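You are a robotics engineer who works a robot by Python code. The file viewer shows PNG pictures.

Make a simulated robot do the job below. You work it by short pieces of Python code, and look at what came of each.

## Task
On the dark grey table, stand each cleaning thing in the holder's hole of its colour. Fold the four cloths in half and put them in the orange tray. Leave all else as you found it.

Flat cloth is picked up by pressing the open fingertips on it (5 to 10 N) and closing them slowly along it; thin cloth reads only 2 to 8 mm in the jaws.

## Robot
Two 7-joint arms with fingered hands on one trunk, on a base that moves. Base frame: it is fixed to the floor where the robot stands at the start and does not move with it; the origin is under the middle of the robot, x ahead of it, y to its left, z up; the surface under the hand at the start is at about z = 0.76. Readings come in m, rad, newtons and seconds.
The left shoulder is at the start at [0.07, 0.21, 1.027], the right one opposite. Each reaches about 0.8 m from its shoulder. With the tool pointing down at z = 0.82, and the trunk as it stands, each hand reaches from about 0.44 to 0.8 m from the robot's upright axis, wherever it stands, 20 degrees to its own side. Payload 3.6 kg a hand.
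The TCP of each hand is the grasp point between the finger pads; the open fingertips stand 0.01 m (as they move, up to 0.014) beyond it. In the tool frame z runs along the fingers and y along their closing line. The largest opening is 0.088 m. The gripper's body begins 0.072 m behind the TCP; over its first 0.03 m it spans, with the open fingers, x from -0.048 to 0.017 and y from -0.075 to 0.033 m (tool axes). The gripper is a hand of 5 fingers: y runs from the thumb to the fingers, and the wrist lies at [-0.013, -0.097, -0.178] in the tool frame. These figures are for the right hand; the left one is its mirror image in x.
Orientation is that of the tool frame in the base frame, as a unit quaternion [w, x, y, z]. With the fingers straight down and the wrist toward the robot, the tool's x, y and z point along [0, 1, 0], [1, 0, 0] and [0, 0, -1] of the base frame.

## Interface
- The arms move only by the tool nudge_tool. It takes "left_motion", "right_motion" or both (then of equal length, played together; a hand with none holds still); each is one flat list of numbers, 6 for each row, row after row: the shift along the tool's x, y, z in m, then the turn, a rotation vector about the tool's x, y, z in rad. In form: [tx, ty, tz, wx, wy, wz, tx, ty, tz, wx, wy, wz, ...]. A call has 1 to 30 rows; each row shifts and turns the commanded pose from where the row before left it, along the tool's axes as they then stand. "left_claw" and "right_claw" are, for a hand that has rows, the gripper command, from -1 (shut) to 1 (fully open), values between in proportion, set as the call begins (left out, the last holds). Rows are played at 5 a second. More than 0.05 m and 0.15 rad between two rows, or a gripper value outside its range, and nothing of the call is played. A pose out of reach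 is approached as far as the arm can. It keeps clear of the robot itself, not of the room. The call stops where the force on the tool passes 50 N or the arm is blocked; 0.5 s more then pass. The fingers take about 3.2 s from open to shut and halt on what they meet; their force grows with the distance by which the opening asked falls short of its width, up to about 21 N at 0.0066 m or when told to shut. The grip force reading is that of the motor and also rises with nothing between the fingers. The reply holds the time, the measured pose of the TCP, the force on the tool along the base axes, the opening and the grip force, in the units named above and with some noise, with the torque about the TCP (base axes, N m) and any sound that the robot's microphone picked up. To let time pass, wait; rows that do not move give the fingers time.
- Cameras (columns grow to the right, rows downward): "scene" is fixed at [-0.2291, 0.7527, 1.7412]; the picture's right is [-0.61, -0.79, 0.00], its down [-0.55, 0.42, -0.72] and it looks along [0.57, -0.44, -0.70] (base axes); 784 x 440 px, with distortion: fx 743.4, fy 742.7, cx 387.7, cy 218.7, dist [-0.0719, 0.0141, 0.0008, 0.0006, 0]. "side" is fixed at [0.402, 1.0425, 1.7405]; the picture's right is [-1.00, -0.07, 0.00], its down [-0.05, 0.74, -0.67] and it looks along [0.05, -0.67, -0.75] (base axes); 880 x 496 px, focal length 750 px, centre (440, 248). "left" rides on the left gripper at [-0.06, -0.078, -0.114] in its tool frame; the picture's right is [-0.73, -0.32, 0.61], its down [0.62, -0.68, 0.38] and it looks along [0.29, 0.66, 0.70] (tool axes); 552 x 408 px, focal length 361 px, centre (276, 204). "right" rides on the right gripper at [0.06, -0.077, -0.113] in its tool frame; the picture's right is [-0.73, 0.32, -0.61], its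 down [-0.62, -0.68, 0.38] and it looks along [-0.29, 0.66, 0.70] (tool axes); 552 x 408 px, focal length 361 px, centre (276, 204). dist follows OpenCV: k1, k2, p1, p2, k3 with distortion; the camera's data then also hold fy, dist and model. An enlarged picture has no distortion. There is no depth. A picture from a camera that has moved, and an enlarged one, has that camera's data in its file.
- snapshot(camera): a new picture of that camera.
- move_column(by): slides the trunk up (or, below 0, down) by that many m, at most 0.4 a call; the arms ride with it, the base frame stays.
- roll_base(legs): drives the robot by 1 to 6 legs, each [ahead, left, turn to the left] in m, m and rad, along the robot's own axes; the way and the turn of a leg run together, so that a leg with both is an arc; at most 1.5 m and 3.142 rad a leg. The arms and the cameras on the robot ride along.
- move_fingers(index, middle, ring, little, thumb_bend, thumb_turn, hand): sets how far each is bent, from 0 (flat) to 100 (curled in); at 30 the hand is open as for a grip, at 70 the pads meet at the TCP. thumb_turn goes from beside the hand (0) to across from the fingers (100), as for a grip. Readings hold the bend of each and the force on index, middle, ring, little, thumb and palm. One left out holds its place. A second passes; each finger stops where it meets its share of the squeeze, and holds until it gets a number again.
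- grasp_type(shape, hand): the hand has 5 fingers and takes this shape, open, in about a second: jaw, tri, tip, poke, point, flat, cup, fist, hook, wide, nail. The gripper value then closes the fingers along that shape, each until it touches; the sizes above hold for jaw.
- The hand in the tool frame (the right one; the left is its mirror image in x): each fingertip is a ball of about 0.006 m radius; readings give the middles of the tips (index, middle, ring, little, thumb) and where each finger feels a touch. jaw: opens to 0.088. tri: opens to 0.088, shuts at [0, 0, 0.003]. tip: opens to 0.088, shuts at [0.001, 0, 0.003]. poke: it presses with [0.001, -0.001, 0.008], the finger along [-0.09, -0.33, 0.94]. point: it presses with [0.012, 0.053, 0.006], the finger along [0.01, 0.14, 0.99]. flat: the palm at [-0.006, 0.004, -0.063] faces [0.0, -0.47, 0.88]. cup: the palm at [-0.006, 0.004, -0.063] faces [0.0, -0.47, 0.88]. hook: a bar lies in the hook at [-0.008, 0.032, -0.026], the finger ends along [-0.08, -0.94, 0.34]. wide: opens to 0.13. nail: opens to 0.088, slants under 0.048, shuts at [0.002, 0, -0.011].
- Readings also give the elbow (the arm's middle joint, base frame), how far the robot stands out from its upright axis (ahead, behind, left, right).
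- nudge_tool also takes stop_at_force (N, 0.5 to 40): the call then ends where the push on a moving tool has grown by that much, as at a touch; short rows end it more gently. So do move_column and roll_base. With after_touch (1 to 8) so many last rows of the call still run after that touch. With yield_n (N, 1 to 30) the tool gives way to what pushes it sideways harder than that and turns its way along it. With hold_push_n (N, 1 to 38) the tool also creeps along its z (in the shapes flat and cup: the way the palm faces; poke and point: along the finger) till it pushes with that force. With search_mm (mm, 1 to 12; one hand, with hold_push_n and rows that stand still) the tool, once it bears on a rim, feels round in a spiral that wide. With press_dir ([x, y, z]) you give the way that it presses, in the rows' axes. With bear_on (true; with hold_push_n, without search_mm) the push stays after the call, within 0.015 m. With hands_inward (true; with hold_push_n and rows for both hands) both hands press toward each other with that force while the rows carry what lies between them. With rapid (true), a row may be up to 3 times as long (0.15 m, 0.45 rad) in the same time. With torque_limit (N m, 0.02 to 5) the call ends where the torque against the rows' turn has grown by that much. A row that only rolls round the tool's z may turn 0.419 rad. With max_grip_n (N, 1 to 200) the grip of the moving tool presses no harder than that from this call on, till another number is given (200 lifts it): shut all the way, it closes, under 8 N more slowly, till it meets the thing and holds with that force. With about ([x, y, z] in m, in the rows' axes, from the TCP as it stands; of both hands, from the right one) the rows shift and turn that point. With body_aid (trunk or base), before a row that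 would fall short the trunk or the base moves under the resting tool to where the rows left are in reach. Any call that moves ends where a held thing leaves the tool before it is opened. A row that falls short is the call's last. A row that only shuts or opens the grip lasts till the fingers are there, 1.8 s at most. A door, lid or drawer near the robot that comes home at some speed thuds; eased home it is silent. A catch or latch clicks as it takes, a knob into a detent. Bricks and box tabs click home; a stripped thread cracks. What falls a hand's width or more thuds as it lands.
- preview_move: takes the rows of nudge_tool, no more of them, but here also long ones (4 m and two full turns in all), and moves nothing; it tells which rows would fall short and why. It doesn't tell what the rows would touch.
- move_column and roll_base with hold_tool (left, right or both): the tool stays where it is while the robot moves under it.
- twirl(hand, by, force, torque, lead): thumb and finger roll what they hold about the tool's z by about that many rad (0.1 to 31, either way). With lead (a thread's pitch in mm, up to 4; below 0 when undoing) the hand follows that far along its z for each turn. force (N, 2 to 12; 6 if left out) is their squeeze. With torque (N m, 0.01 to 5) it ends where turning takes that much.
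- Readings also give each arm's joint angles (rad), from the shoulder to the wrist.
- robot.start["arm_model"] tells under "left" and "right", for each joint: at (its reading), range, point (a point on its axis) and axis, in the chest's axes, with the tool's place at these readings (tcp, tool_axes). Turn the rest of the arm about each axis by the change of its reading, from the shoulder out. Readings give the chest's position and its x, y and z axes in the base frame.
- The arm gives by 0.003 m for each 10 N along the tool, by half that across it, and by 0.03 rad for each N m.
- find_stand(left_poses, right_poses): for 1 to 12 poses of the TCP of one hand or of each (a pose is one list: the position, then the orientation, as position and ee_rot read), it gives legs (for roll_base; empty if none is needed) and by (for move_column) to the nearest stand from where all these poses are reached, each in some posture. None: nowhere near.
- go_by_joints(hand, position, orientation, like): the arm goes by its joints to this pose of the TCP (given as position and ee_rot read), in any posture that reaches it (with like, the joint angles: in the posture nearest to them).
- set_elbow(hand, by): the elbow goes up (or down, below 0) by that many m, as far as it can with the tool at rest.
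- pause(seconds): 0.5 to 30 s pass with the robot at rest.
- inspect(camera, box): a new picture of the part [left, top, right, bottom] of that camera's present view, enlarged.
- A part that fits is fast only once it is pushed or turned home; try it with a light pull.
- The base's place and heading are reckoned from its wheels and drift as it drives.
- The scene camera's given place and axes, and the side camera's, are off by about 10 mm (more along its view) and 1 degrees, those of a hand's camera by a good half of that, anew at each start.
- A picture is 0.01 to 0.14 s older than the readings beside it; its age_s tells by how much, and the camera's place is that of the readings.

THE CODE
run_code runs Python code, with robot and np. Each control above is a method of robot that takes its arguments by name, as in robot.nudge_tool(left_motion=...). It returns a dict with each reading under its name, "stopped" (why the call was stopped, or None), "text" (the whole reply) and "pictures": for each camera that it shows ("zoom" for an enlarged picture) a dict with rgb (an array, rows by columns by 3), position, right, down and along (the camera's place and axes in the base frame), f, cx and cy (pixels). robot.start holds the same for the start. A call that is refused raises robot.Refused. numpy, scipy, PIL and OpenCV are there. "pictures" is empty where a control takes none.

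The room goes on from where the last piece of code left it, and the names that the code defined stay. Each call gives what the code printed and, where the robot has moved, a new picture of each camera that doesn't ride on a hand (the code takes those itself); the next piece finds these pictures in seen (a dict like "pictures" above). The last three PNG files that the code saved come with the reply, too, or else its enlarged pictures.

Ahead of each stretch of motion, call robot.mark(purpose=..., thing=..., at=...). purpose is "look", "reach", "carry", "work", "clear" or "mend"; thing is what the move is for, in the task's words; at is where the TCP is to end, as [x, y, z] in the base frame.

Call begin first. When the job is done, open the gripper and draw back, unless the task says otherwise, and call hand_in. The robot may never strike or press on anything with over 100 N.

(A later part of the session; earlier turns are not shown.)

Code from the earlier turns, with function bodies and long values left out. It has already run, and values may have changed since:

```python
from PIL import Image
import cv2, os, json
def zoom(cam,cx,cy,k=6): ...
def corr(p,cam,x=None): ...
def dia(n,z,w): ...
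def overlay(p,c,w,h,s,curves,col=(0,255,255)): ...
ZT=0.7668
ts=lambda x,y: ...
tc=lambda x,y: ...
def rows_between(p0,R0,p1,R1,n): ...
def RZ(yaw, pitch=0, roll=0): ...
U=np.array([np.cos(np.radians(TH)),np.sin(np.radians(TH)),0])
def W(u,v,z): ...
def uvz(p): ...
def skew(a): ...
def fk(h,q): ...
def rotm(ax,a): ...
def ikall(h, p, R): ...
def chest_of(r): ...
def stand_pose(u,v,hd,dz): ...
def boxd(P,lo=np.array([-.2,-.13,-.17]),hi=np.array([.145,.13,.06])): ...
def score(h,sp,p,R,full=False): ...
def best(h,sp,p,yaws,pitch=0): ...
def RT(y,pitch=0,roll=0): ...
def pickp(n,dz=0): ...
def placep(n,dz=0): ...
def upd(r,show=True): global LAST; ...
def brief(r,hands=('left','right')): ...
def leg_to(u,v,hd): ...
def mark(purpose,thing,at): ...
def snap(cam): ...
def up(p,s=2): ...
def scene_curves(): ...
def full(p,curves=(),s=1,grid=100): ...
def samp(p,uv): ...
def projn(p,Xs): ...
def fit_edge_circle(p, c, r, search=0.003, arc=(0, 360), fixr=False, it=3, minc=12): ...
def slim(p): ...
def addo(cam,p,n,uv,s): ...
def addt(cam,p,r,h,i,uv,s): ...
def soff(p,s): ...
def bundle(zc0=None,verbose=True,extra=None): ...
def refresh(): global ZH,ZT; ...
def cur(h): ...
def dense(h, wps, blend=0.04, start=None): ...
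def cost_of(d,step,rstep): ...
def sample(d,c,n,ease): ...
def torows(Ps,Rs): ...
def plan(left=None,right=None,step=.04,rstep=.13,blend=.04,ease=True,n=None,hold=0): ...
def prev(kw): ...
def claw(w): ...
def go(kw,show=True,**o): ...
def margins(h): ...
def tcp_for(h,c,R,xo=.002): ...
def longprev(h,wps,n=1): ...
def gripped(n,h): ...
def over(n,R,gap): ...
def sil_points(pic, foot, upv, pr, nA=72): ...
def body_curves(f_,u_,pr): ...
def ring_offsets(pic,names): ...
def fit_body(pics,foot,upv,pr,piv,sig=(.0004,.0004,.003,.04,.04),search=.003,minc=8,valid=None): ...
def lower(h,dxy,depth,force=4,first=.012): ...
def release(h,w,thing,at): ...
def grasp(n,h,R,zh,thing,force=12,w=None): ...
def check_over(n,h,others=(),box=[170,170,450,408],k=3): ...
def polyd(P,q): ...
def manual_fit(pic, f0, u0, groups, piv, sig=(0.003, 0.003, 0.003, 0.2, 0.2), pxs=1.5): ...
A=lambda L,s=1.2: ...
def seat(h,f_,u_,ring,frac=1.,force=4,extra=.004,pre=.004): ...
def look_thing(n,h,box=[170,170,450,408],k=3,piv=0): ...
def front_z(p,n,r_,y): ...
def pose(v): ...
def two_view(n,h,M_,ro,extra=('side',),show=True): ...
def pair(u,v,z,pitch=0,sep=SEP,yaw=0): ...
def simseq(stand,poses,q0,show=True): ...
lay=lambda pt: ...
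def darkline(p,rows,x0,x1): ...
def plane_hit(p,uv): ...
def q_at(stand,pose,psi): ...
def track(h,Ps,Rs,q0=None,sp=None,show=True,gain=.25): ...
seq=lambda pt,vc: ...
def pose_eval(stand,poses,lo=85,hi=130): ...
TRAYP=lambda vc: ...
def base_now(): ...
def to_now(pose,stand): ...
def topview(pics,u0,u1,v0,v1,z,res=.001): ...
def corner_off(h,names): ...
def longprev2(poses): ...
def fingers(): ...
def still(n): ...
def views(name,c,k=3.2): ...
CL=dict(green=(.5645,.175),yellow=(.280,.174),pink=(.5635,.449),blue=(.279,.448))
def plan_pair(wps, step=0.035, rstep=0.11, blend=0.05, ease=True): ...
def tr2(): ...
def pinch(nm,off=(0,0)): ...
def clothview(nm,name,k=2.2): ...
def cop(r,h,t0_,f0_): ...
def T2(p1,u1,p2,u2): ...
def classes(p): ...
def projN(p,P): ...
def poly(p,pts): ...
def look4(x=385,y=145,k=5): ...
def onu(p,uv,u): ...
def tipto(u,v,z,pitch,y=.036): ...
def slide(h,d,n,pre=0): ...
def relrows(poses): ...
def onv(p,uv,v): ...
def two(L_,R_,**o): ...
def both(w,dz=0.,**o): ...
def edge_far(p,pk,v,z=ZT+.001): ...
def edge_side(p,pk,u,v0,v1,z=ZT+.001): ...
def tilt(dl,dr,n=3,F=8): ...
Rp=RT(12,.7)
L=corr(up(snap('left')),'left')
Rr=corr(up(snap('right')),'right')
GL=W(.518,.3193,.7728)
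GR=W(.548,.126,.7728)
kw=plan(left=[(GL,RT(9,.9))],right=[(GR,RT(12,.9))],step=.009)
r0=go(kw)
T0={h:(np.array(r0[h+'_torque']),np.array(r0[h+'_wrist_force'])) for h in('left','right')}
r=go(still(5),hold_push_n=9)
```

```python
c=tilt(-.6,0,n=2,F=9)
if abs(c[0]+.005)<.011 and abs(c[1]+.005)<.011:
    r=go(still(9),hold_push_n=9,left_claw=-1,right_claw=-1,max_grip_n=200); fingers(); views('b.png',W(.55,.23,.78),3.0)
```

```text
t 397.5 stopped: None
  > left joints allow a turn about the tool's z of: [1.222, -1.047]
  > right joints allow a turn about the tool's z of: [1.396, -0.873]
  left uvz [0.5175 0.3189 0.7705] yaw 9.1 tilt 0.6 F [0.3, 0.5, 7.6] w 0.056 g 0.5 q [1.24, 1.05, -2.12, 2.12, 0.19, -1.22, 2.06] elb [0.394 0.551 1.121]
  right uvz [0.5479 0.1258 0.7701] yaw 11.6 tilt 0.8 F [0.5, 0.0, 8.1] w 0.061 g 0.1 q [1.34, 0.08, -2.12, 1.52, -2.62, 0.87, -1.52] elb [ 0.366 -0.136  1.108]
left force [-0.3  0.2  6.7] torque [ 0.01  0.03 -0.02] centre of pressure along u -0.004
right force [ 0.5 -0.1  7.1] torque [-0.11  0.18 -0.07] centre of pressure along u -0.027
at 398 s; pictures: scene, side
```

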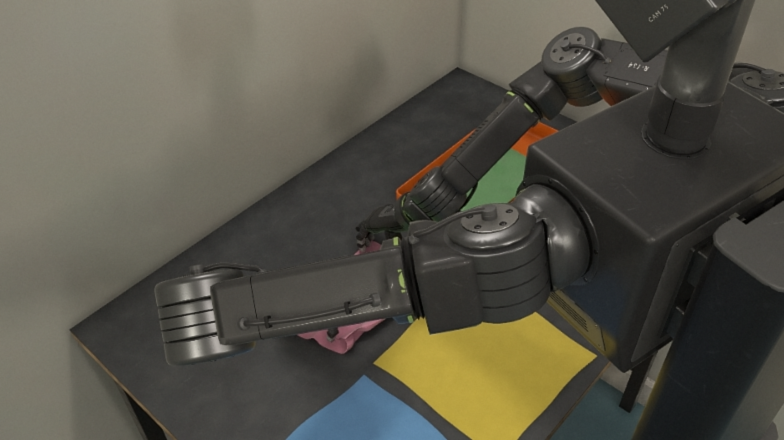

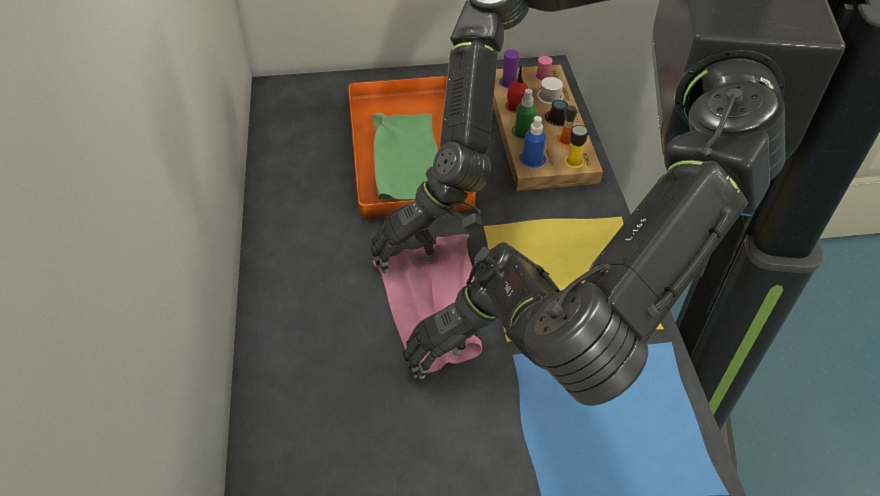

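```python
r=go(dict(left_motion=[0.]*54,right_motion=[0,0,0,np.radians(.4),0,0]+[0.]*48),hold_push_n=9,left_claw=-1,right_claw=-1,max_grip_n=200); fingers(); views('b.png',W(.55,.23,.78),3.0)
```

```text
t 400.0 stopped: None
  > left joints allow a turn about the tool's z of: [1.222, -1.047]
  > right joints allow a turn about the tool's z of: [1.396, -0.873]
  left uvz [0.5185 0.3193 0.7685] yaw 9.3 tilt 1.0 F [0.6, 2.0, 10.6] w 0.0066 g 20.7 q [1.23, 1.04, -2.12, 2.12, 0.18, -1.22, 2.07] elb [0.395 0.55  1.119]
  right uvz [0.5482 0.126  0.7713] yaw 11.6 tilt 0.5 F [2.8, 2.3, 10.9] w 0.0189 g 0.1 q [1.35, 0.08, -2.12, 1.51, -2.6, 0.87, -1.52] elb [ 0.366 -0.136  1.11 ]
  left tips [[-0.0053, 0.0137, 0.0015], [0.009, 0.0005, -0.0009], [0.0229, 0.007, -0.0001], [-0.0023, 0.0106, -0.0046]] f [19.9, 0.1, 0.0, 0.0, 0.0, 0.0]
  right tips [[0.005, 0.0195, 0.0048], [-0.0088, 0.016, 0.004], [-0.0235, 0.0012, 0.0011], [0.0, -0.0191, 0.003]] f [0.1, 0.0, 0.0, 0.1, 0.0, 0.1]
at 401 s; pictures: scene, side, b.png
```

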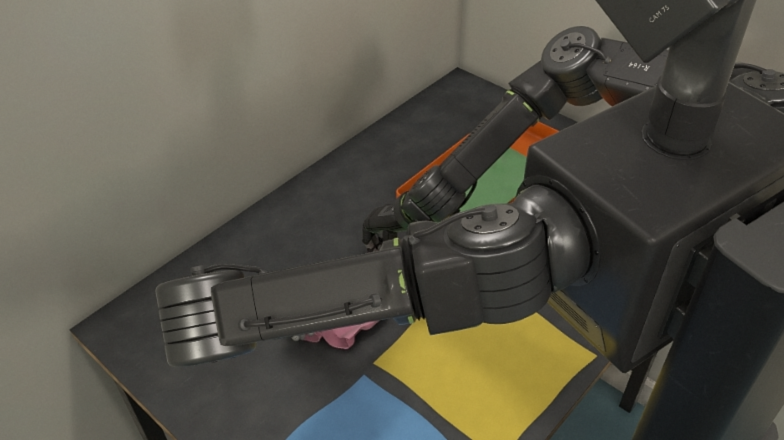

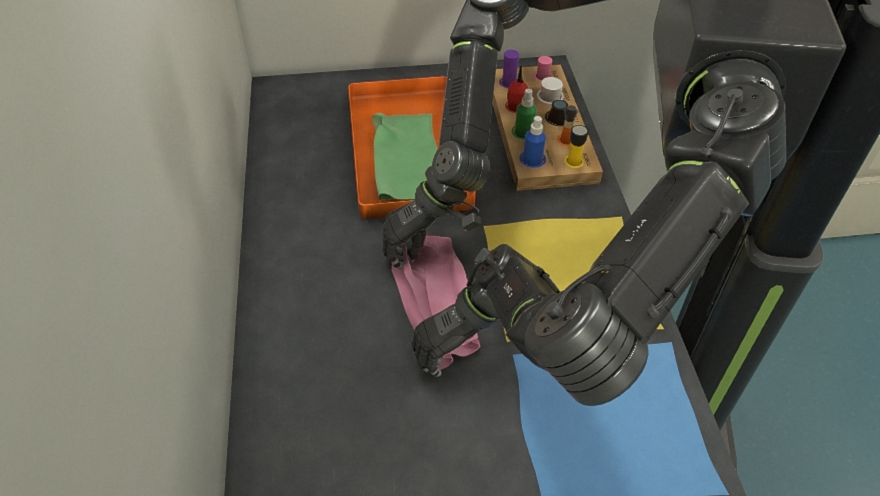

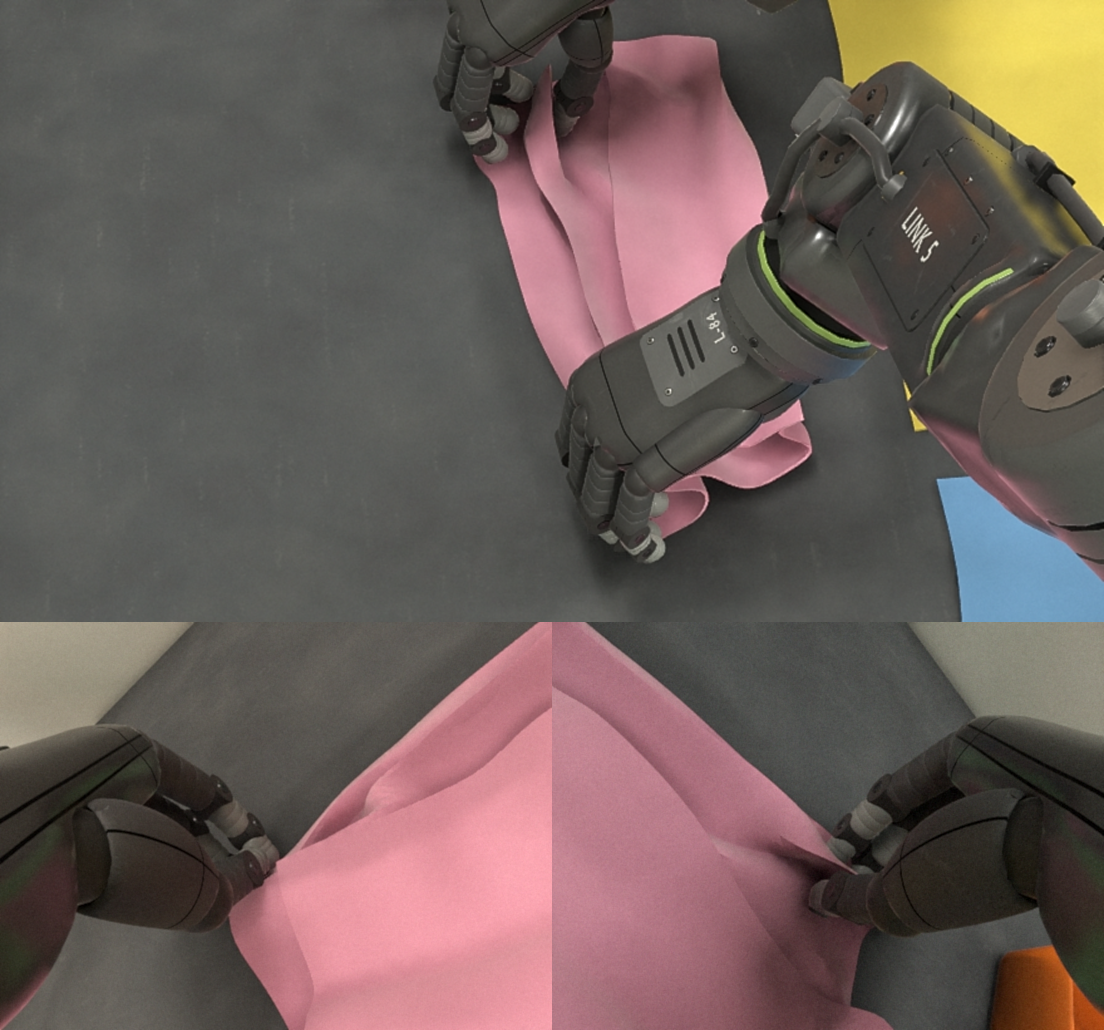

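```python
r=go(dict(right_motion=[0.]*24),hold_push_n=8); fingers()
z1=robot.inspect(camera='left',box=[190,170,400,325])['pictures']['zoom']['rgb']; a=zoom('side',440,345,6)['rgb']; z2=robot.inspect(camera='right',box=[170,170,380,325])['pictures']['zoom']['rgb']; b=zoom('scene',325,325,6)['rgb']
Image.fromarray(np.vstack([np.hstack([cv2.resize(z,(900,665),interpolation=cv2.INTER_CUBIC) for z in(z1,z2)]),np.hstack([cv2.resize(z,(900,507),interpolation=cv2.INTER_CUBIC) for z in(a,b)])])).save('a.png')
```

```text
t 402.0 stopped: stopped in row 1 (left hand): the held thing left the tool; the commanded pose is now the measured one
  > right joints allow a turn about the tool's z of: [1.396, -1.047]
  > stopped in row 1 (left hand): the held thing left the tool; the commanded pose is now the measured one
  right uvz [0.5472 0.1273 0.7714] yaw 11.6 tilt 0.1 F [0.2, 0.2, 3.0] w 0.0 g 21.4 q [1.35, 0.07, -2.12, 1.52, -2.59, 0.87, -1.53] elb [ 0.368 -0.135  1.11 ]
  left tips [[-0.0053, 0.0137, 0.0015], [0.0096, 0.0002, 0.0002], [0.0226, 0.0059, 0.0004], [-0.0023, 0.0106, -0.0046]] f [0.0, 0.0, 0.0, 0.1, 0.0, 0.1]
  right tips [[0.0051, 0.0099, 0.0024], [-0.0115, 0.0039, 0.0031], [-0.0245, 0.0021, 0.0002], [0.0002, -0.0038, 0.0023]] f [0.1, 0.0, 0.0, 0.0, 0.0, 0.0]
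at 402 s; pictures: scene, side, a.png
```

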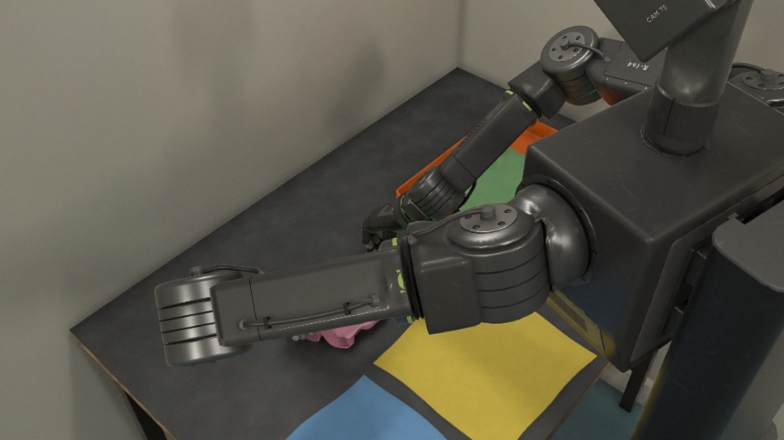

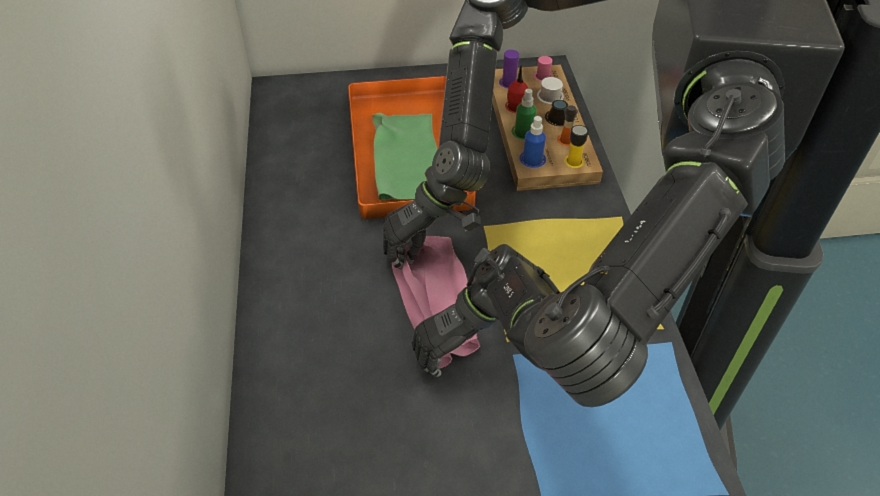

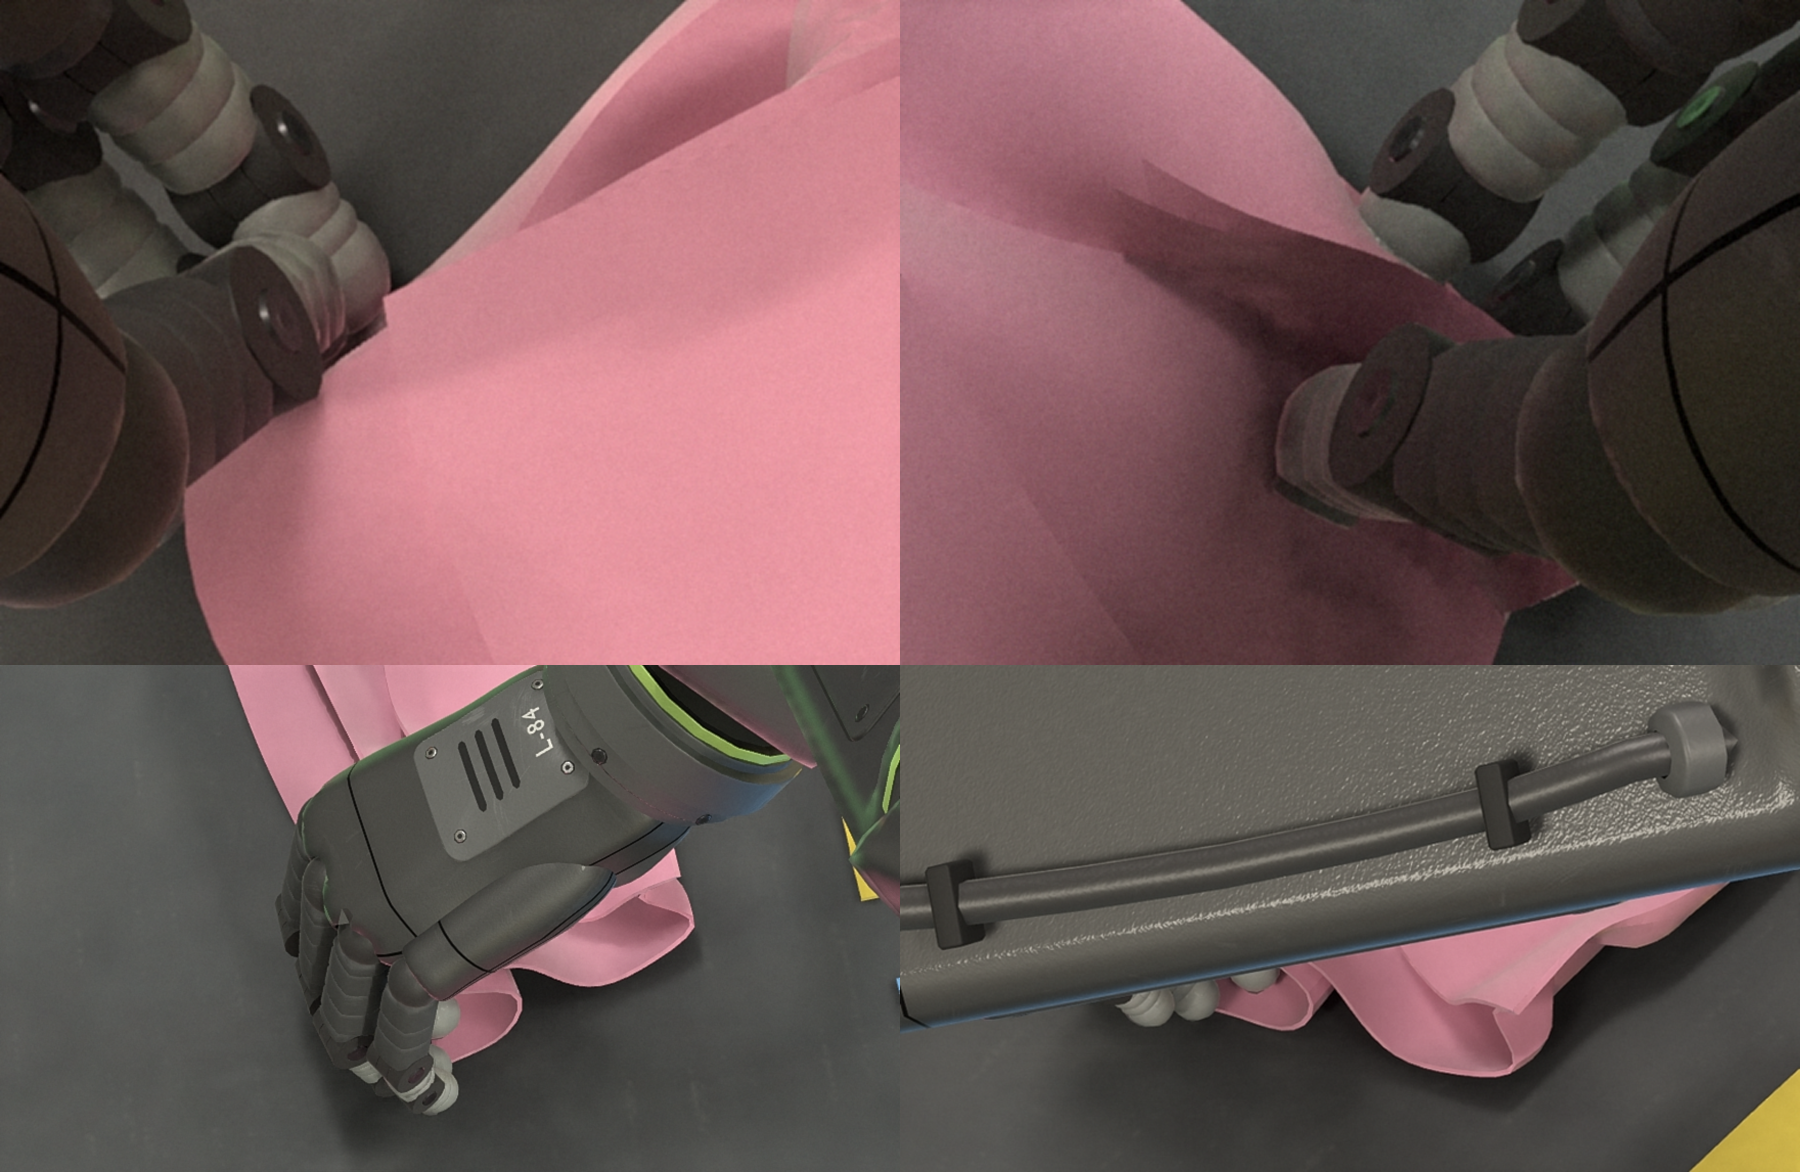

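```python
r=go(dict(left_motion=[0.]*6*7),hold_push_n=4,left_claw=claw(.066)); fingers()
def lookL(name='a.png',x=440,y=345):
    z1=snap('left')['rgb']; a=zoom('side',x,y,5)['rgb']
    Image.fromarray(np.hstack([cv2.resize(z1,(900,665),interpolation=cv2.INTER_CUBIC),cv2.resize(a,(1080,665),interpolation=cv2.INTER_CUBIC)])).save(name)
lookL()
```

```text
t 404.8 stopped: None
  > left joints allow a turn about the tool's z of: [1.222, -1.047]
  left uvz [0.5176 0.3187 0.7705] yaw 9.1 tilt 0.7 F [-1.9, 0.1, 5.2] w 0.0664 g 0.0 q [1.23, 1.05, -2.12, 2.13, 0.19, -1.22, 2.06] elb [0.394 0.551 1.121]
  left tips [[-0.0047, 0.0395, 0.0029], [0.009, 0.0388, 0.0025], [0.023, 0.0406, 0.0002], [-0.0002, -0.0389, 0.0034]] f [0.0, 0.1, 0.0, 0.1, 0.1, 0.1]
  right tips [[0.0051, 0.0099, 0.0024], [-0.0115, 0.0039, 0.0031], [-0.0245, 0.0021, 0.0002], [0.0002, -0.0038, 0.0023]] f [0.1, 0.1, 0.1, 0.0, 0.0, 0.0]
at 405 s; pictures: scene, side, a.png
```

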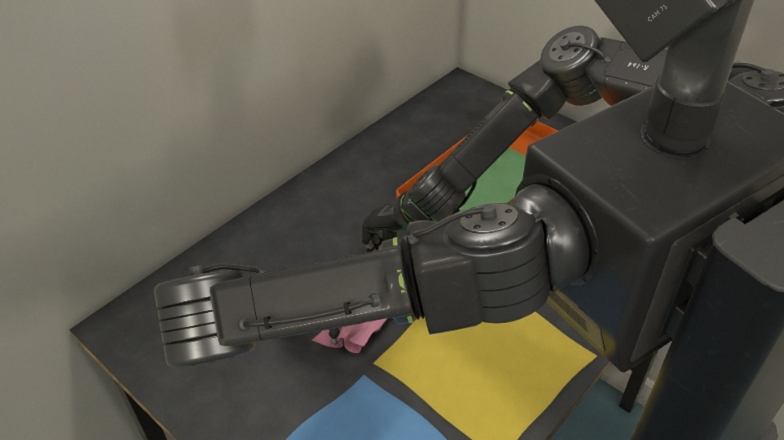

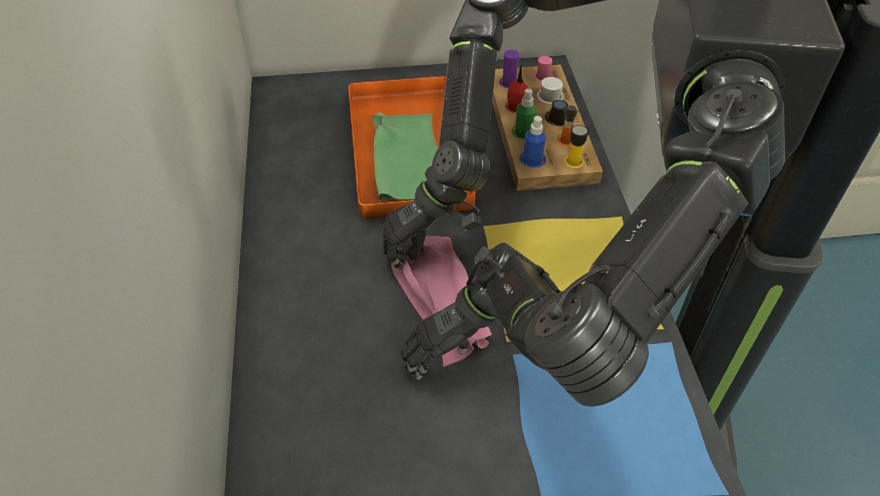

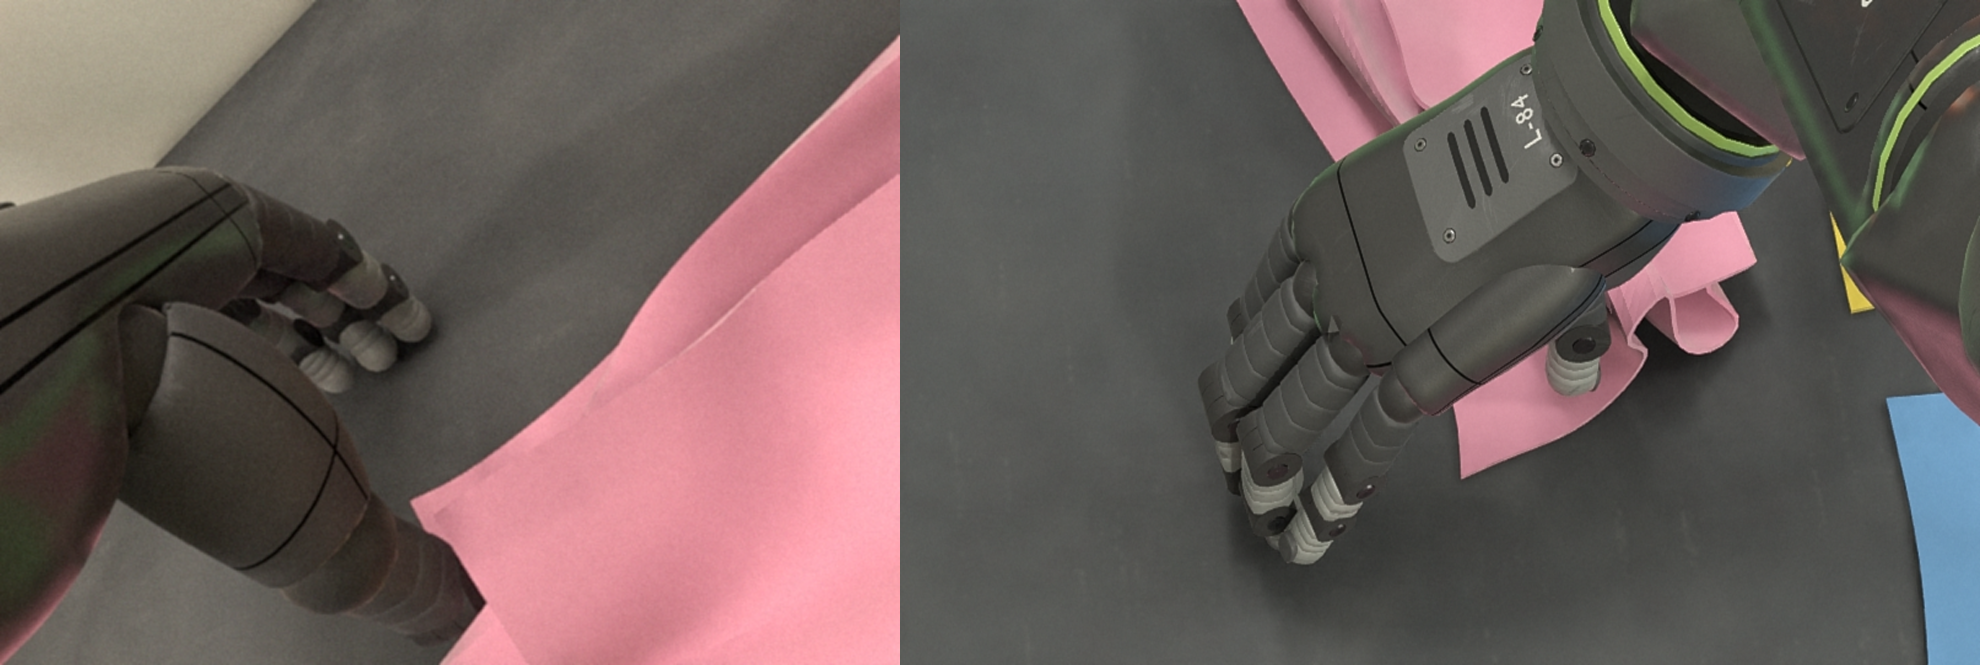

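```python
def thumbto(u,v,z,yaw,pitch,y=-.039):
    R=RT(yaw,pitch); return (W(u,v,z)-R@np.array([0,y,.003]),R)
w=[0,.0,.12,.3,.5,.7,.88,1.]
ps_=[thumbto(.479+.083*k,.3125+.018*k,.768,9.1-8*k,.7+(4 if i else 0)) for i,k in enumerate(w)]
r=go(dict(left_motion=relrows(ps_)),hold_push_n=3.5); lookL(x=415,y=350); CL['pink']=(.55,.225); ps=clothview('pink','top.png')
```

```text
t 406.8 stopped: None
  > left joints allow a turn about the tool's z of: [6.109, -1.571]
  left uvz [0.6017 0.332  0.7752] yaw 1.3 tilt 5.0 F [0.5, 1.0, 0.3] w 0.0666 g 0.0 q [1.28, 1.06, -2.08, 1.9, 0.19, -0.94, 1.88] elb [0.397 0.551 1.13 ]
at 407 s; pictures: scene, side, a.png, top.png
```

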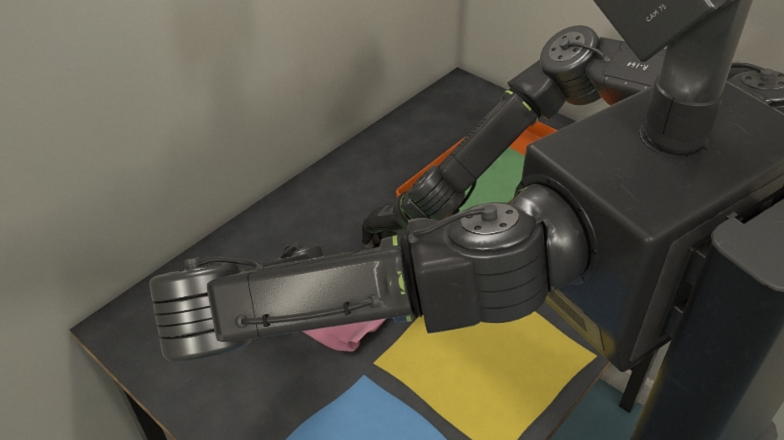

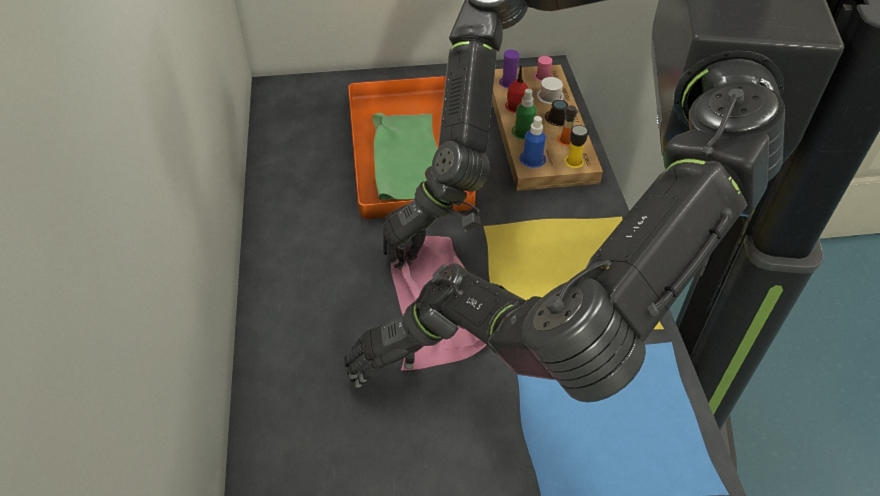

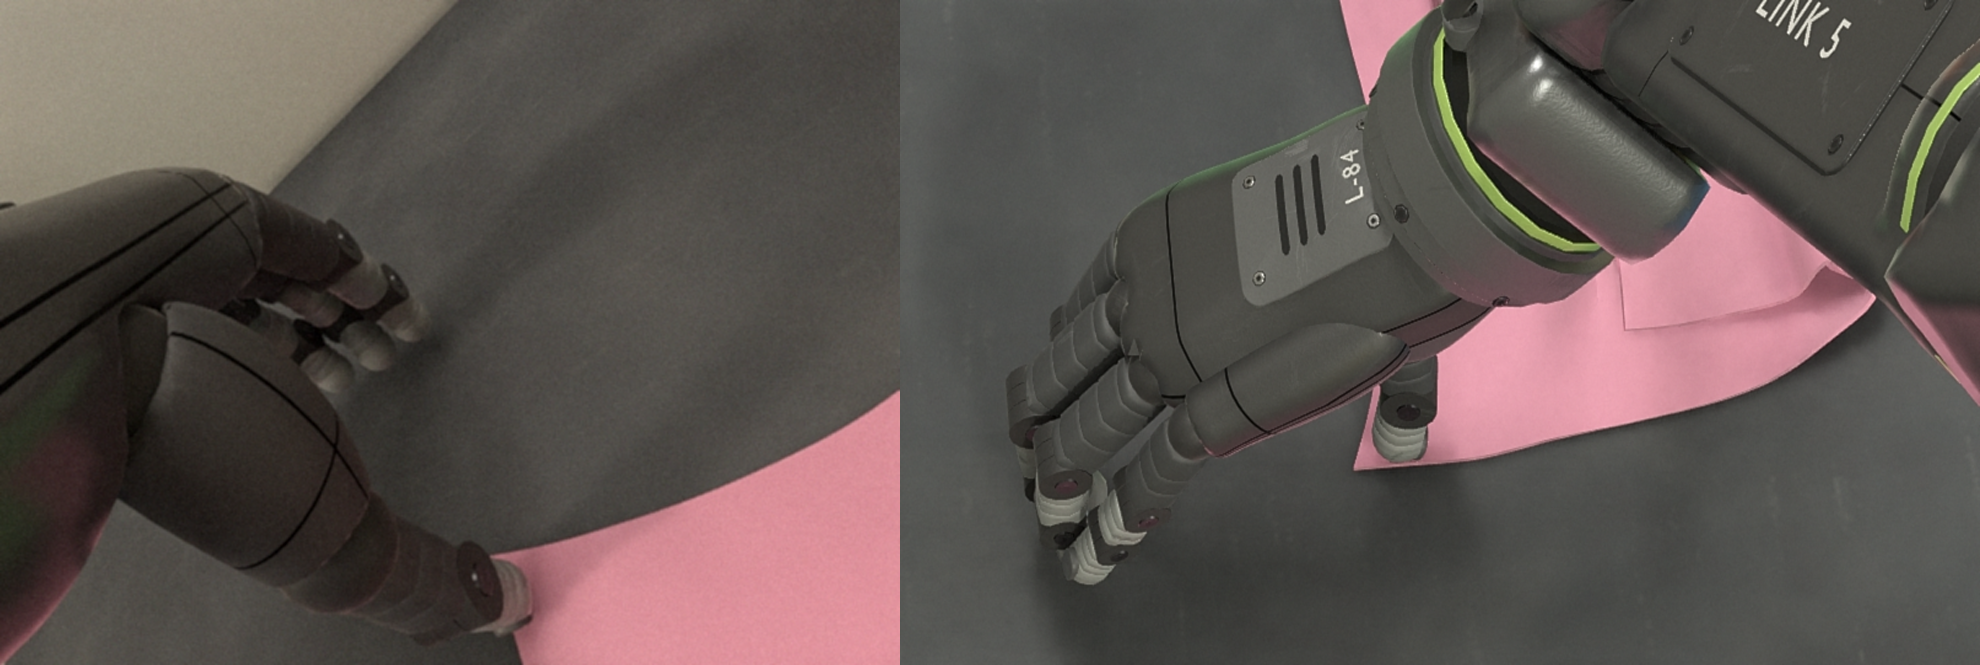

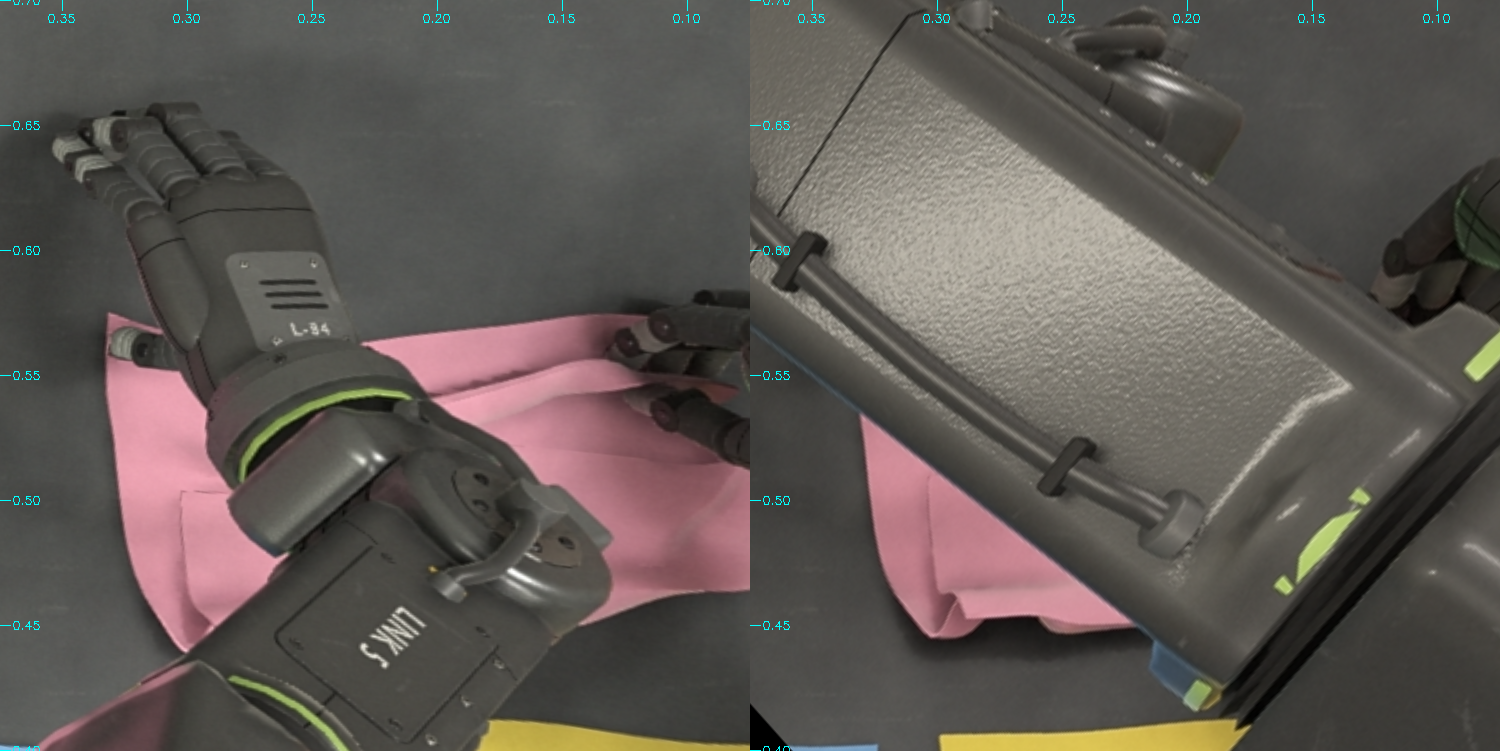

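```python
Rl=RT(-2,1.7); GL=W(.526,.3125,.7730)
r0=go(plan(left=[(W(.585,.328,.79),RT(0,3.5)),(GL+[0,0,.017],Rl),(GL,Rl)],step=.014,blend=.012),left_claw=claw(.058))
T0['left']=(np.array(r0['left_torque']),np.array(r0['left_wrist_force']))
r=go(dict(left_motion=[0.]*30),hold_push_n=10); cop(r,'left',*T0['left']); fingers(); lookL(x=430,y=350)
```

```text
t 409.0 stopped: None
  > left joints allow a turn about the tool's z of: [1.047, -1.222]
  left uvz [0.5256 0.313  0.773 ] yaw -1.8 tilt 1.7 F [0.4, 0.7, 1.1] w 0.0592 g 0.1 q [1.23, 1.09, -2.11, 2.11, 0.12, -1.08, 1.91] elb [0.387 0.559 1.125]
t 410.3 stopped: None
  > left joints allow a turn about the tool's z of: [1.047, -1.222]
  left uvz [0.5259 0.3123 0.7707] yaw -1.8 tilt 1.4 F [0.9, 1.2, 8.3] w 0.0582 g 0.0 q [1.23, 1.08, -2.11, 2.1, 0.13, -1.07, 1.9] elb [0.388 0.558 1.124]
left force [0.6 0.4 7.2] torque [0.04 0.24 0.  ] centre of pressure along u -0.034
  left tips [[-0.0048, 0.0357, 0.0037], [0.0092, 0.0343, 0.0034], [0.0234, 0.0361, 0.0002], [0.001, -0.036, 0.0017]] f [0.0, 0.1, 0.0, 0.0, 0.0, 0.0]
  right tips [[0.0047, 0.0101, 0.0023], [-0.0115, 0.0039, 0.0031], [-0.0245, 0.0021, 0.0002], [0.0002, -0.0038, 0.0023]] f [0.0, 0.0, 0.0, 0.0, 0.1, 0.0]
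at 410 s; pictures: scene, side, a.png
```

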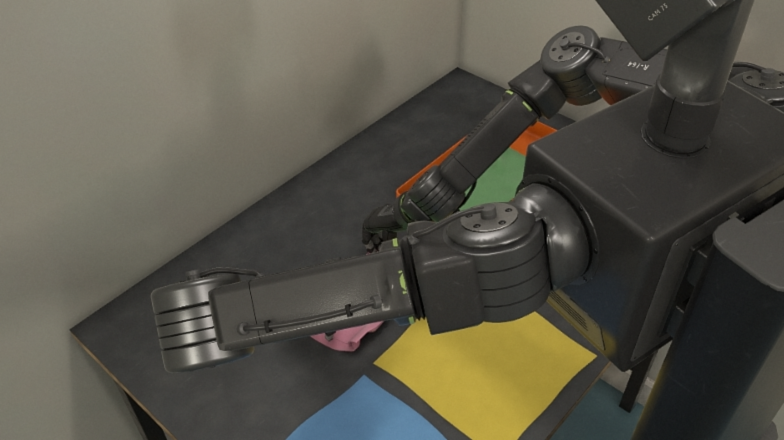

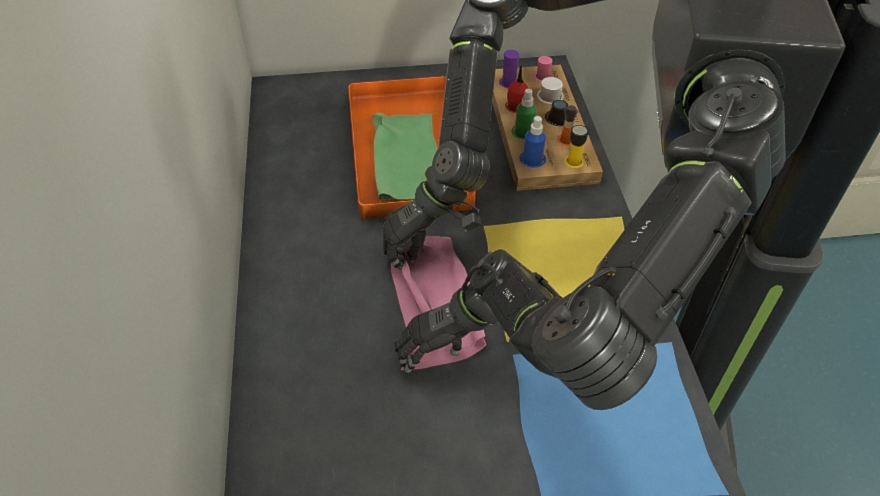

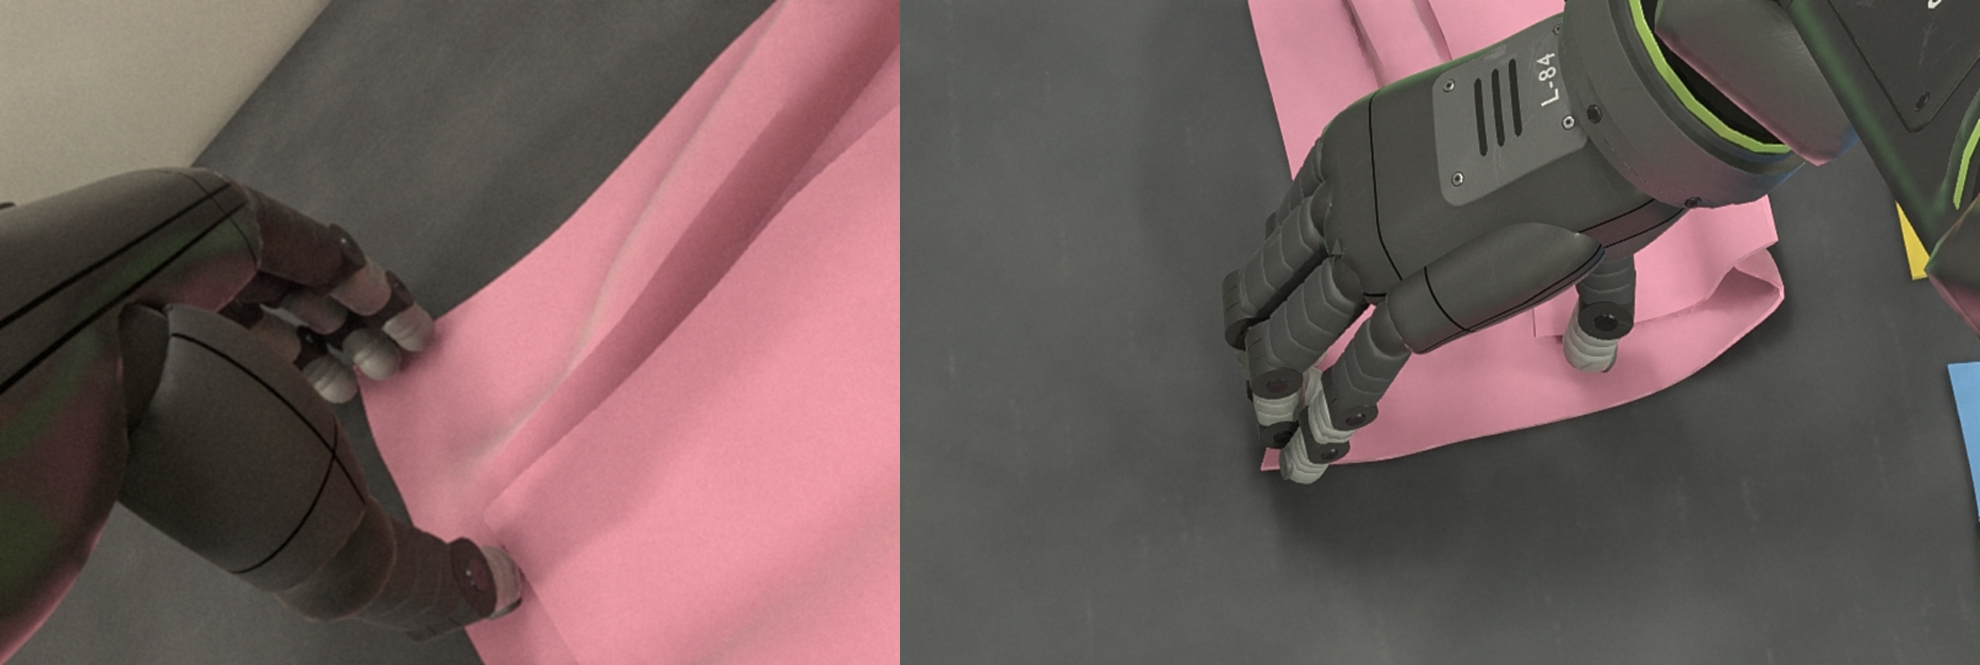

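```python
r=go(dict(left_motion=[0,0,0,np.radians(.3),0,0]+[0.]*24),hold_push_n=10,left_claw=claw(.028)); cop(r,'left',*T0['left']); fingers(); lookL(x=430,y=350)
```

```text
t 412.0 stopped: stopped in row 5 (left hand): the held thing left the tool; the commanded pose is now the measured one
  > left joints allow a turn about the tool's z of: [1.047, -1.222]
  > stopped in row 5 (left hand): the held thing left the tool; the commanded pose is now the measured one
  left uvz [0.5281 0.3117 0.7711] yaw -1.9 tilt 1.4 F [2.5, 1.0, 7.8] w 0.0279 g 0.0 q [1.23, 1.08, -2.1, 2.1, 0.13, -1.07, 1.9] elb [0.388 0.558 1.124]
left force [ 2.1 -0.1  6.7] torque [0.   0.   0.02] centre of pressure along u -0.003
  left tips [[-0.0046, 0.0223, 0.0043], [0.0085, 0.0219, 0.0031], [0.0226, 0.0201, 0.0015], [-0.0002, -0.0186, 0.0015]] f [0.0, 0.0, 0.0, 0.1, 0.0, 0.0]
  right tips [[0.005, 0.01, 0.0027], [-0.0115, 0.0039, 0.0031], [-0.0245, 0.0021, 0.0002], [0.0002, -0.0038, 0.0023]] f [0.0, 0.1, 0.1, 0.1, 0.0, 0.0]
at 413 s; pictures: scene, side, a.png
```

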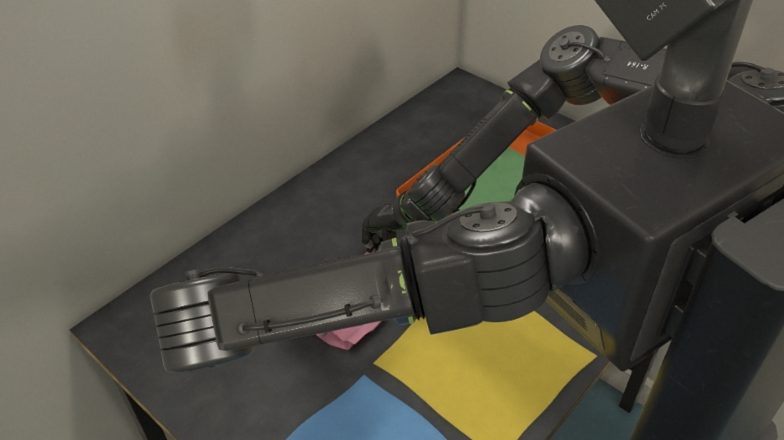

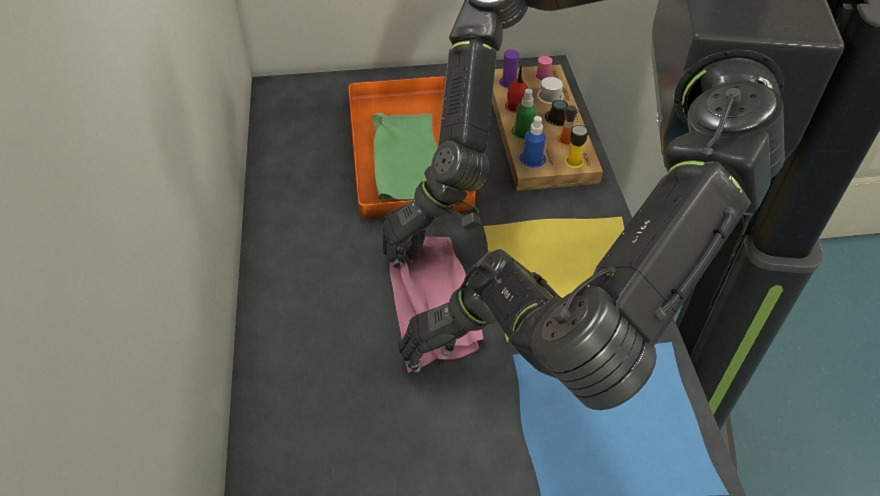

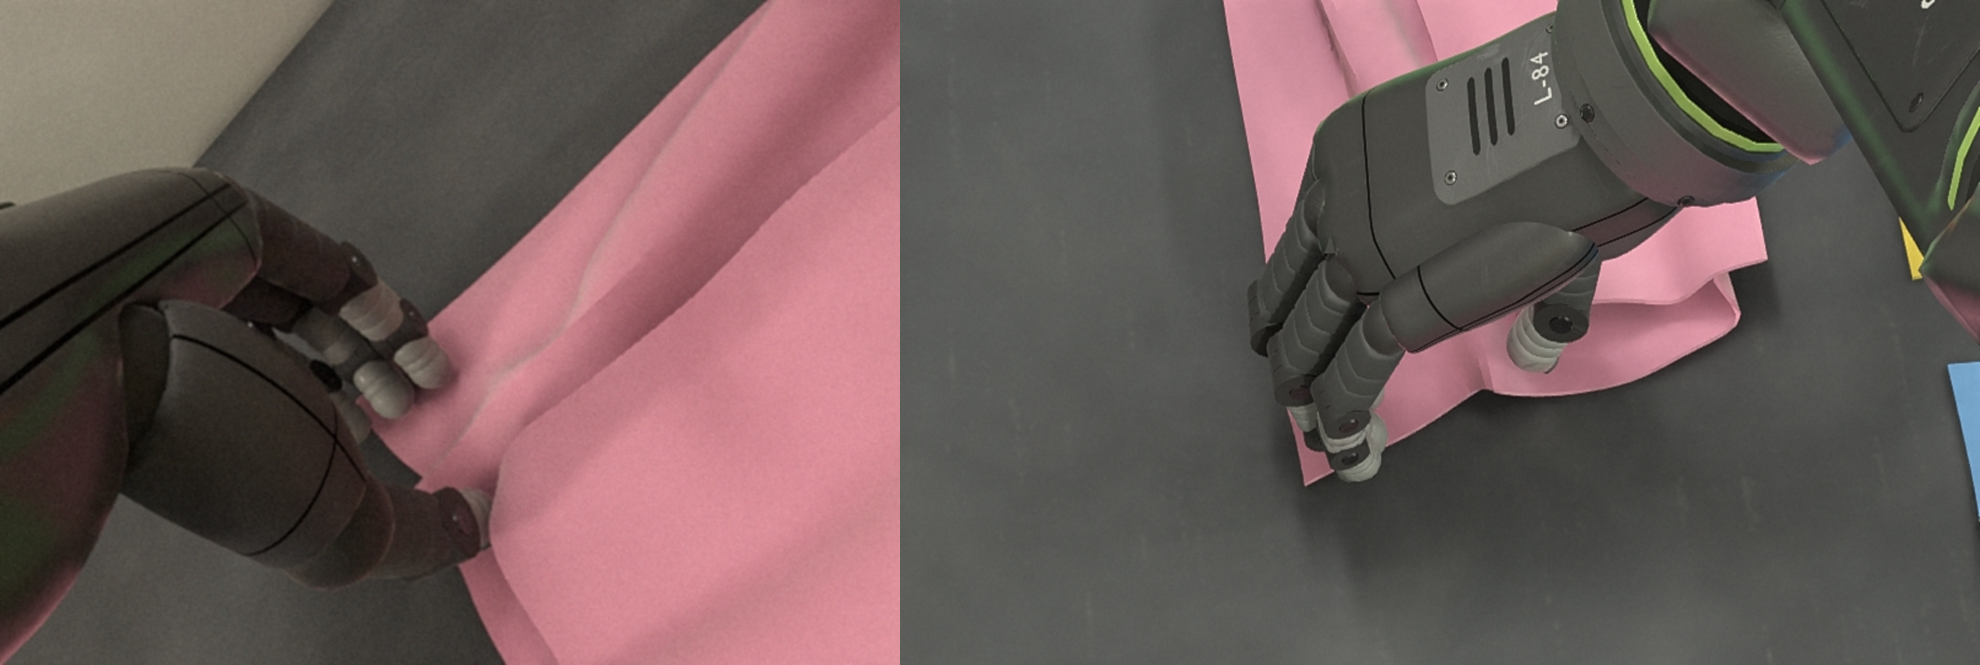

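```python
r=go(dict(left_motion=[0,0,0,-np.radians(.8),0,0]+[0.]*30),hold_push_n=9,left_claw=-1); fingers(); lookL(x=430,y=350)
```

```text
t 414.4 stopped: None
  > left joints allow a turn about the tool's z of: [1.047, -1.222]
  left uvz [0.5256 0.3121 0.7714] yaw -1.9 tilt 1.7 F [-0.7, 1.5, 10.5] w 0.0277 g 0.1 q [1.22, 1.09, -2.1, 2.11, 0.12, -1.07, 1.91] elb [0.386 0.558 1.123]
  left tips [[-0.005, 0.0196, 0.0041], [0.0092, 0.0199, 0.0029], [0.0226, 0.0201, 0.0015], [0.0001, -0.0215, 0.0039]] f [0.0, 0.0, 0.0, 0.0, 0.0, 0.1]
  right tips [[0.005, 0.01, 0.0027], [-0.0115, 0.0039, 0.0031], [-0.0245, 0.0021, 0.0002], [0.0002, -0.0038, 0.0023]] f [0.0, 0.0, 0.0, 0.1, 0.1, 0.1]
at 414 s; pictures: scene, side, a.png
```

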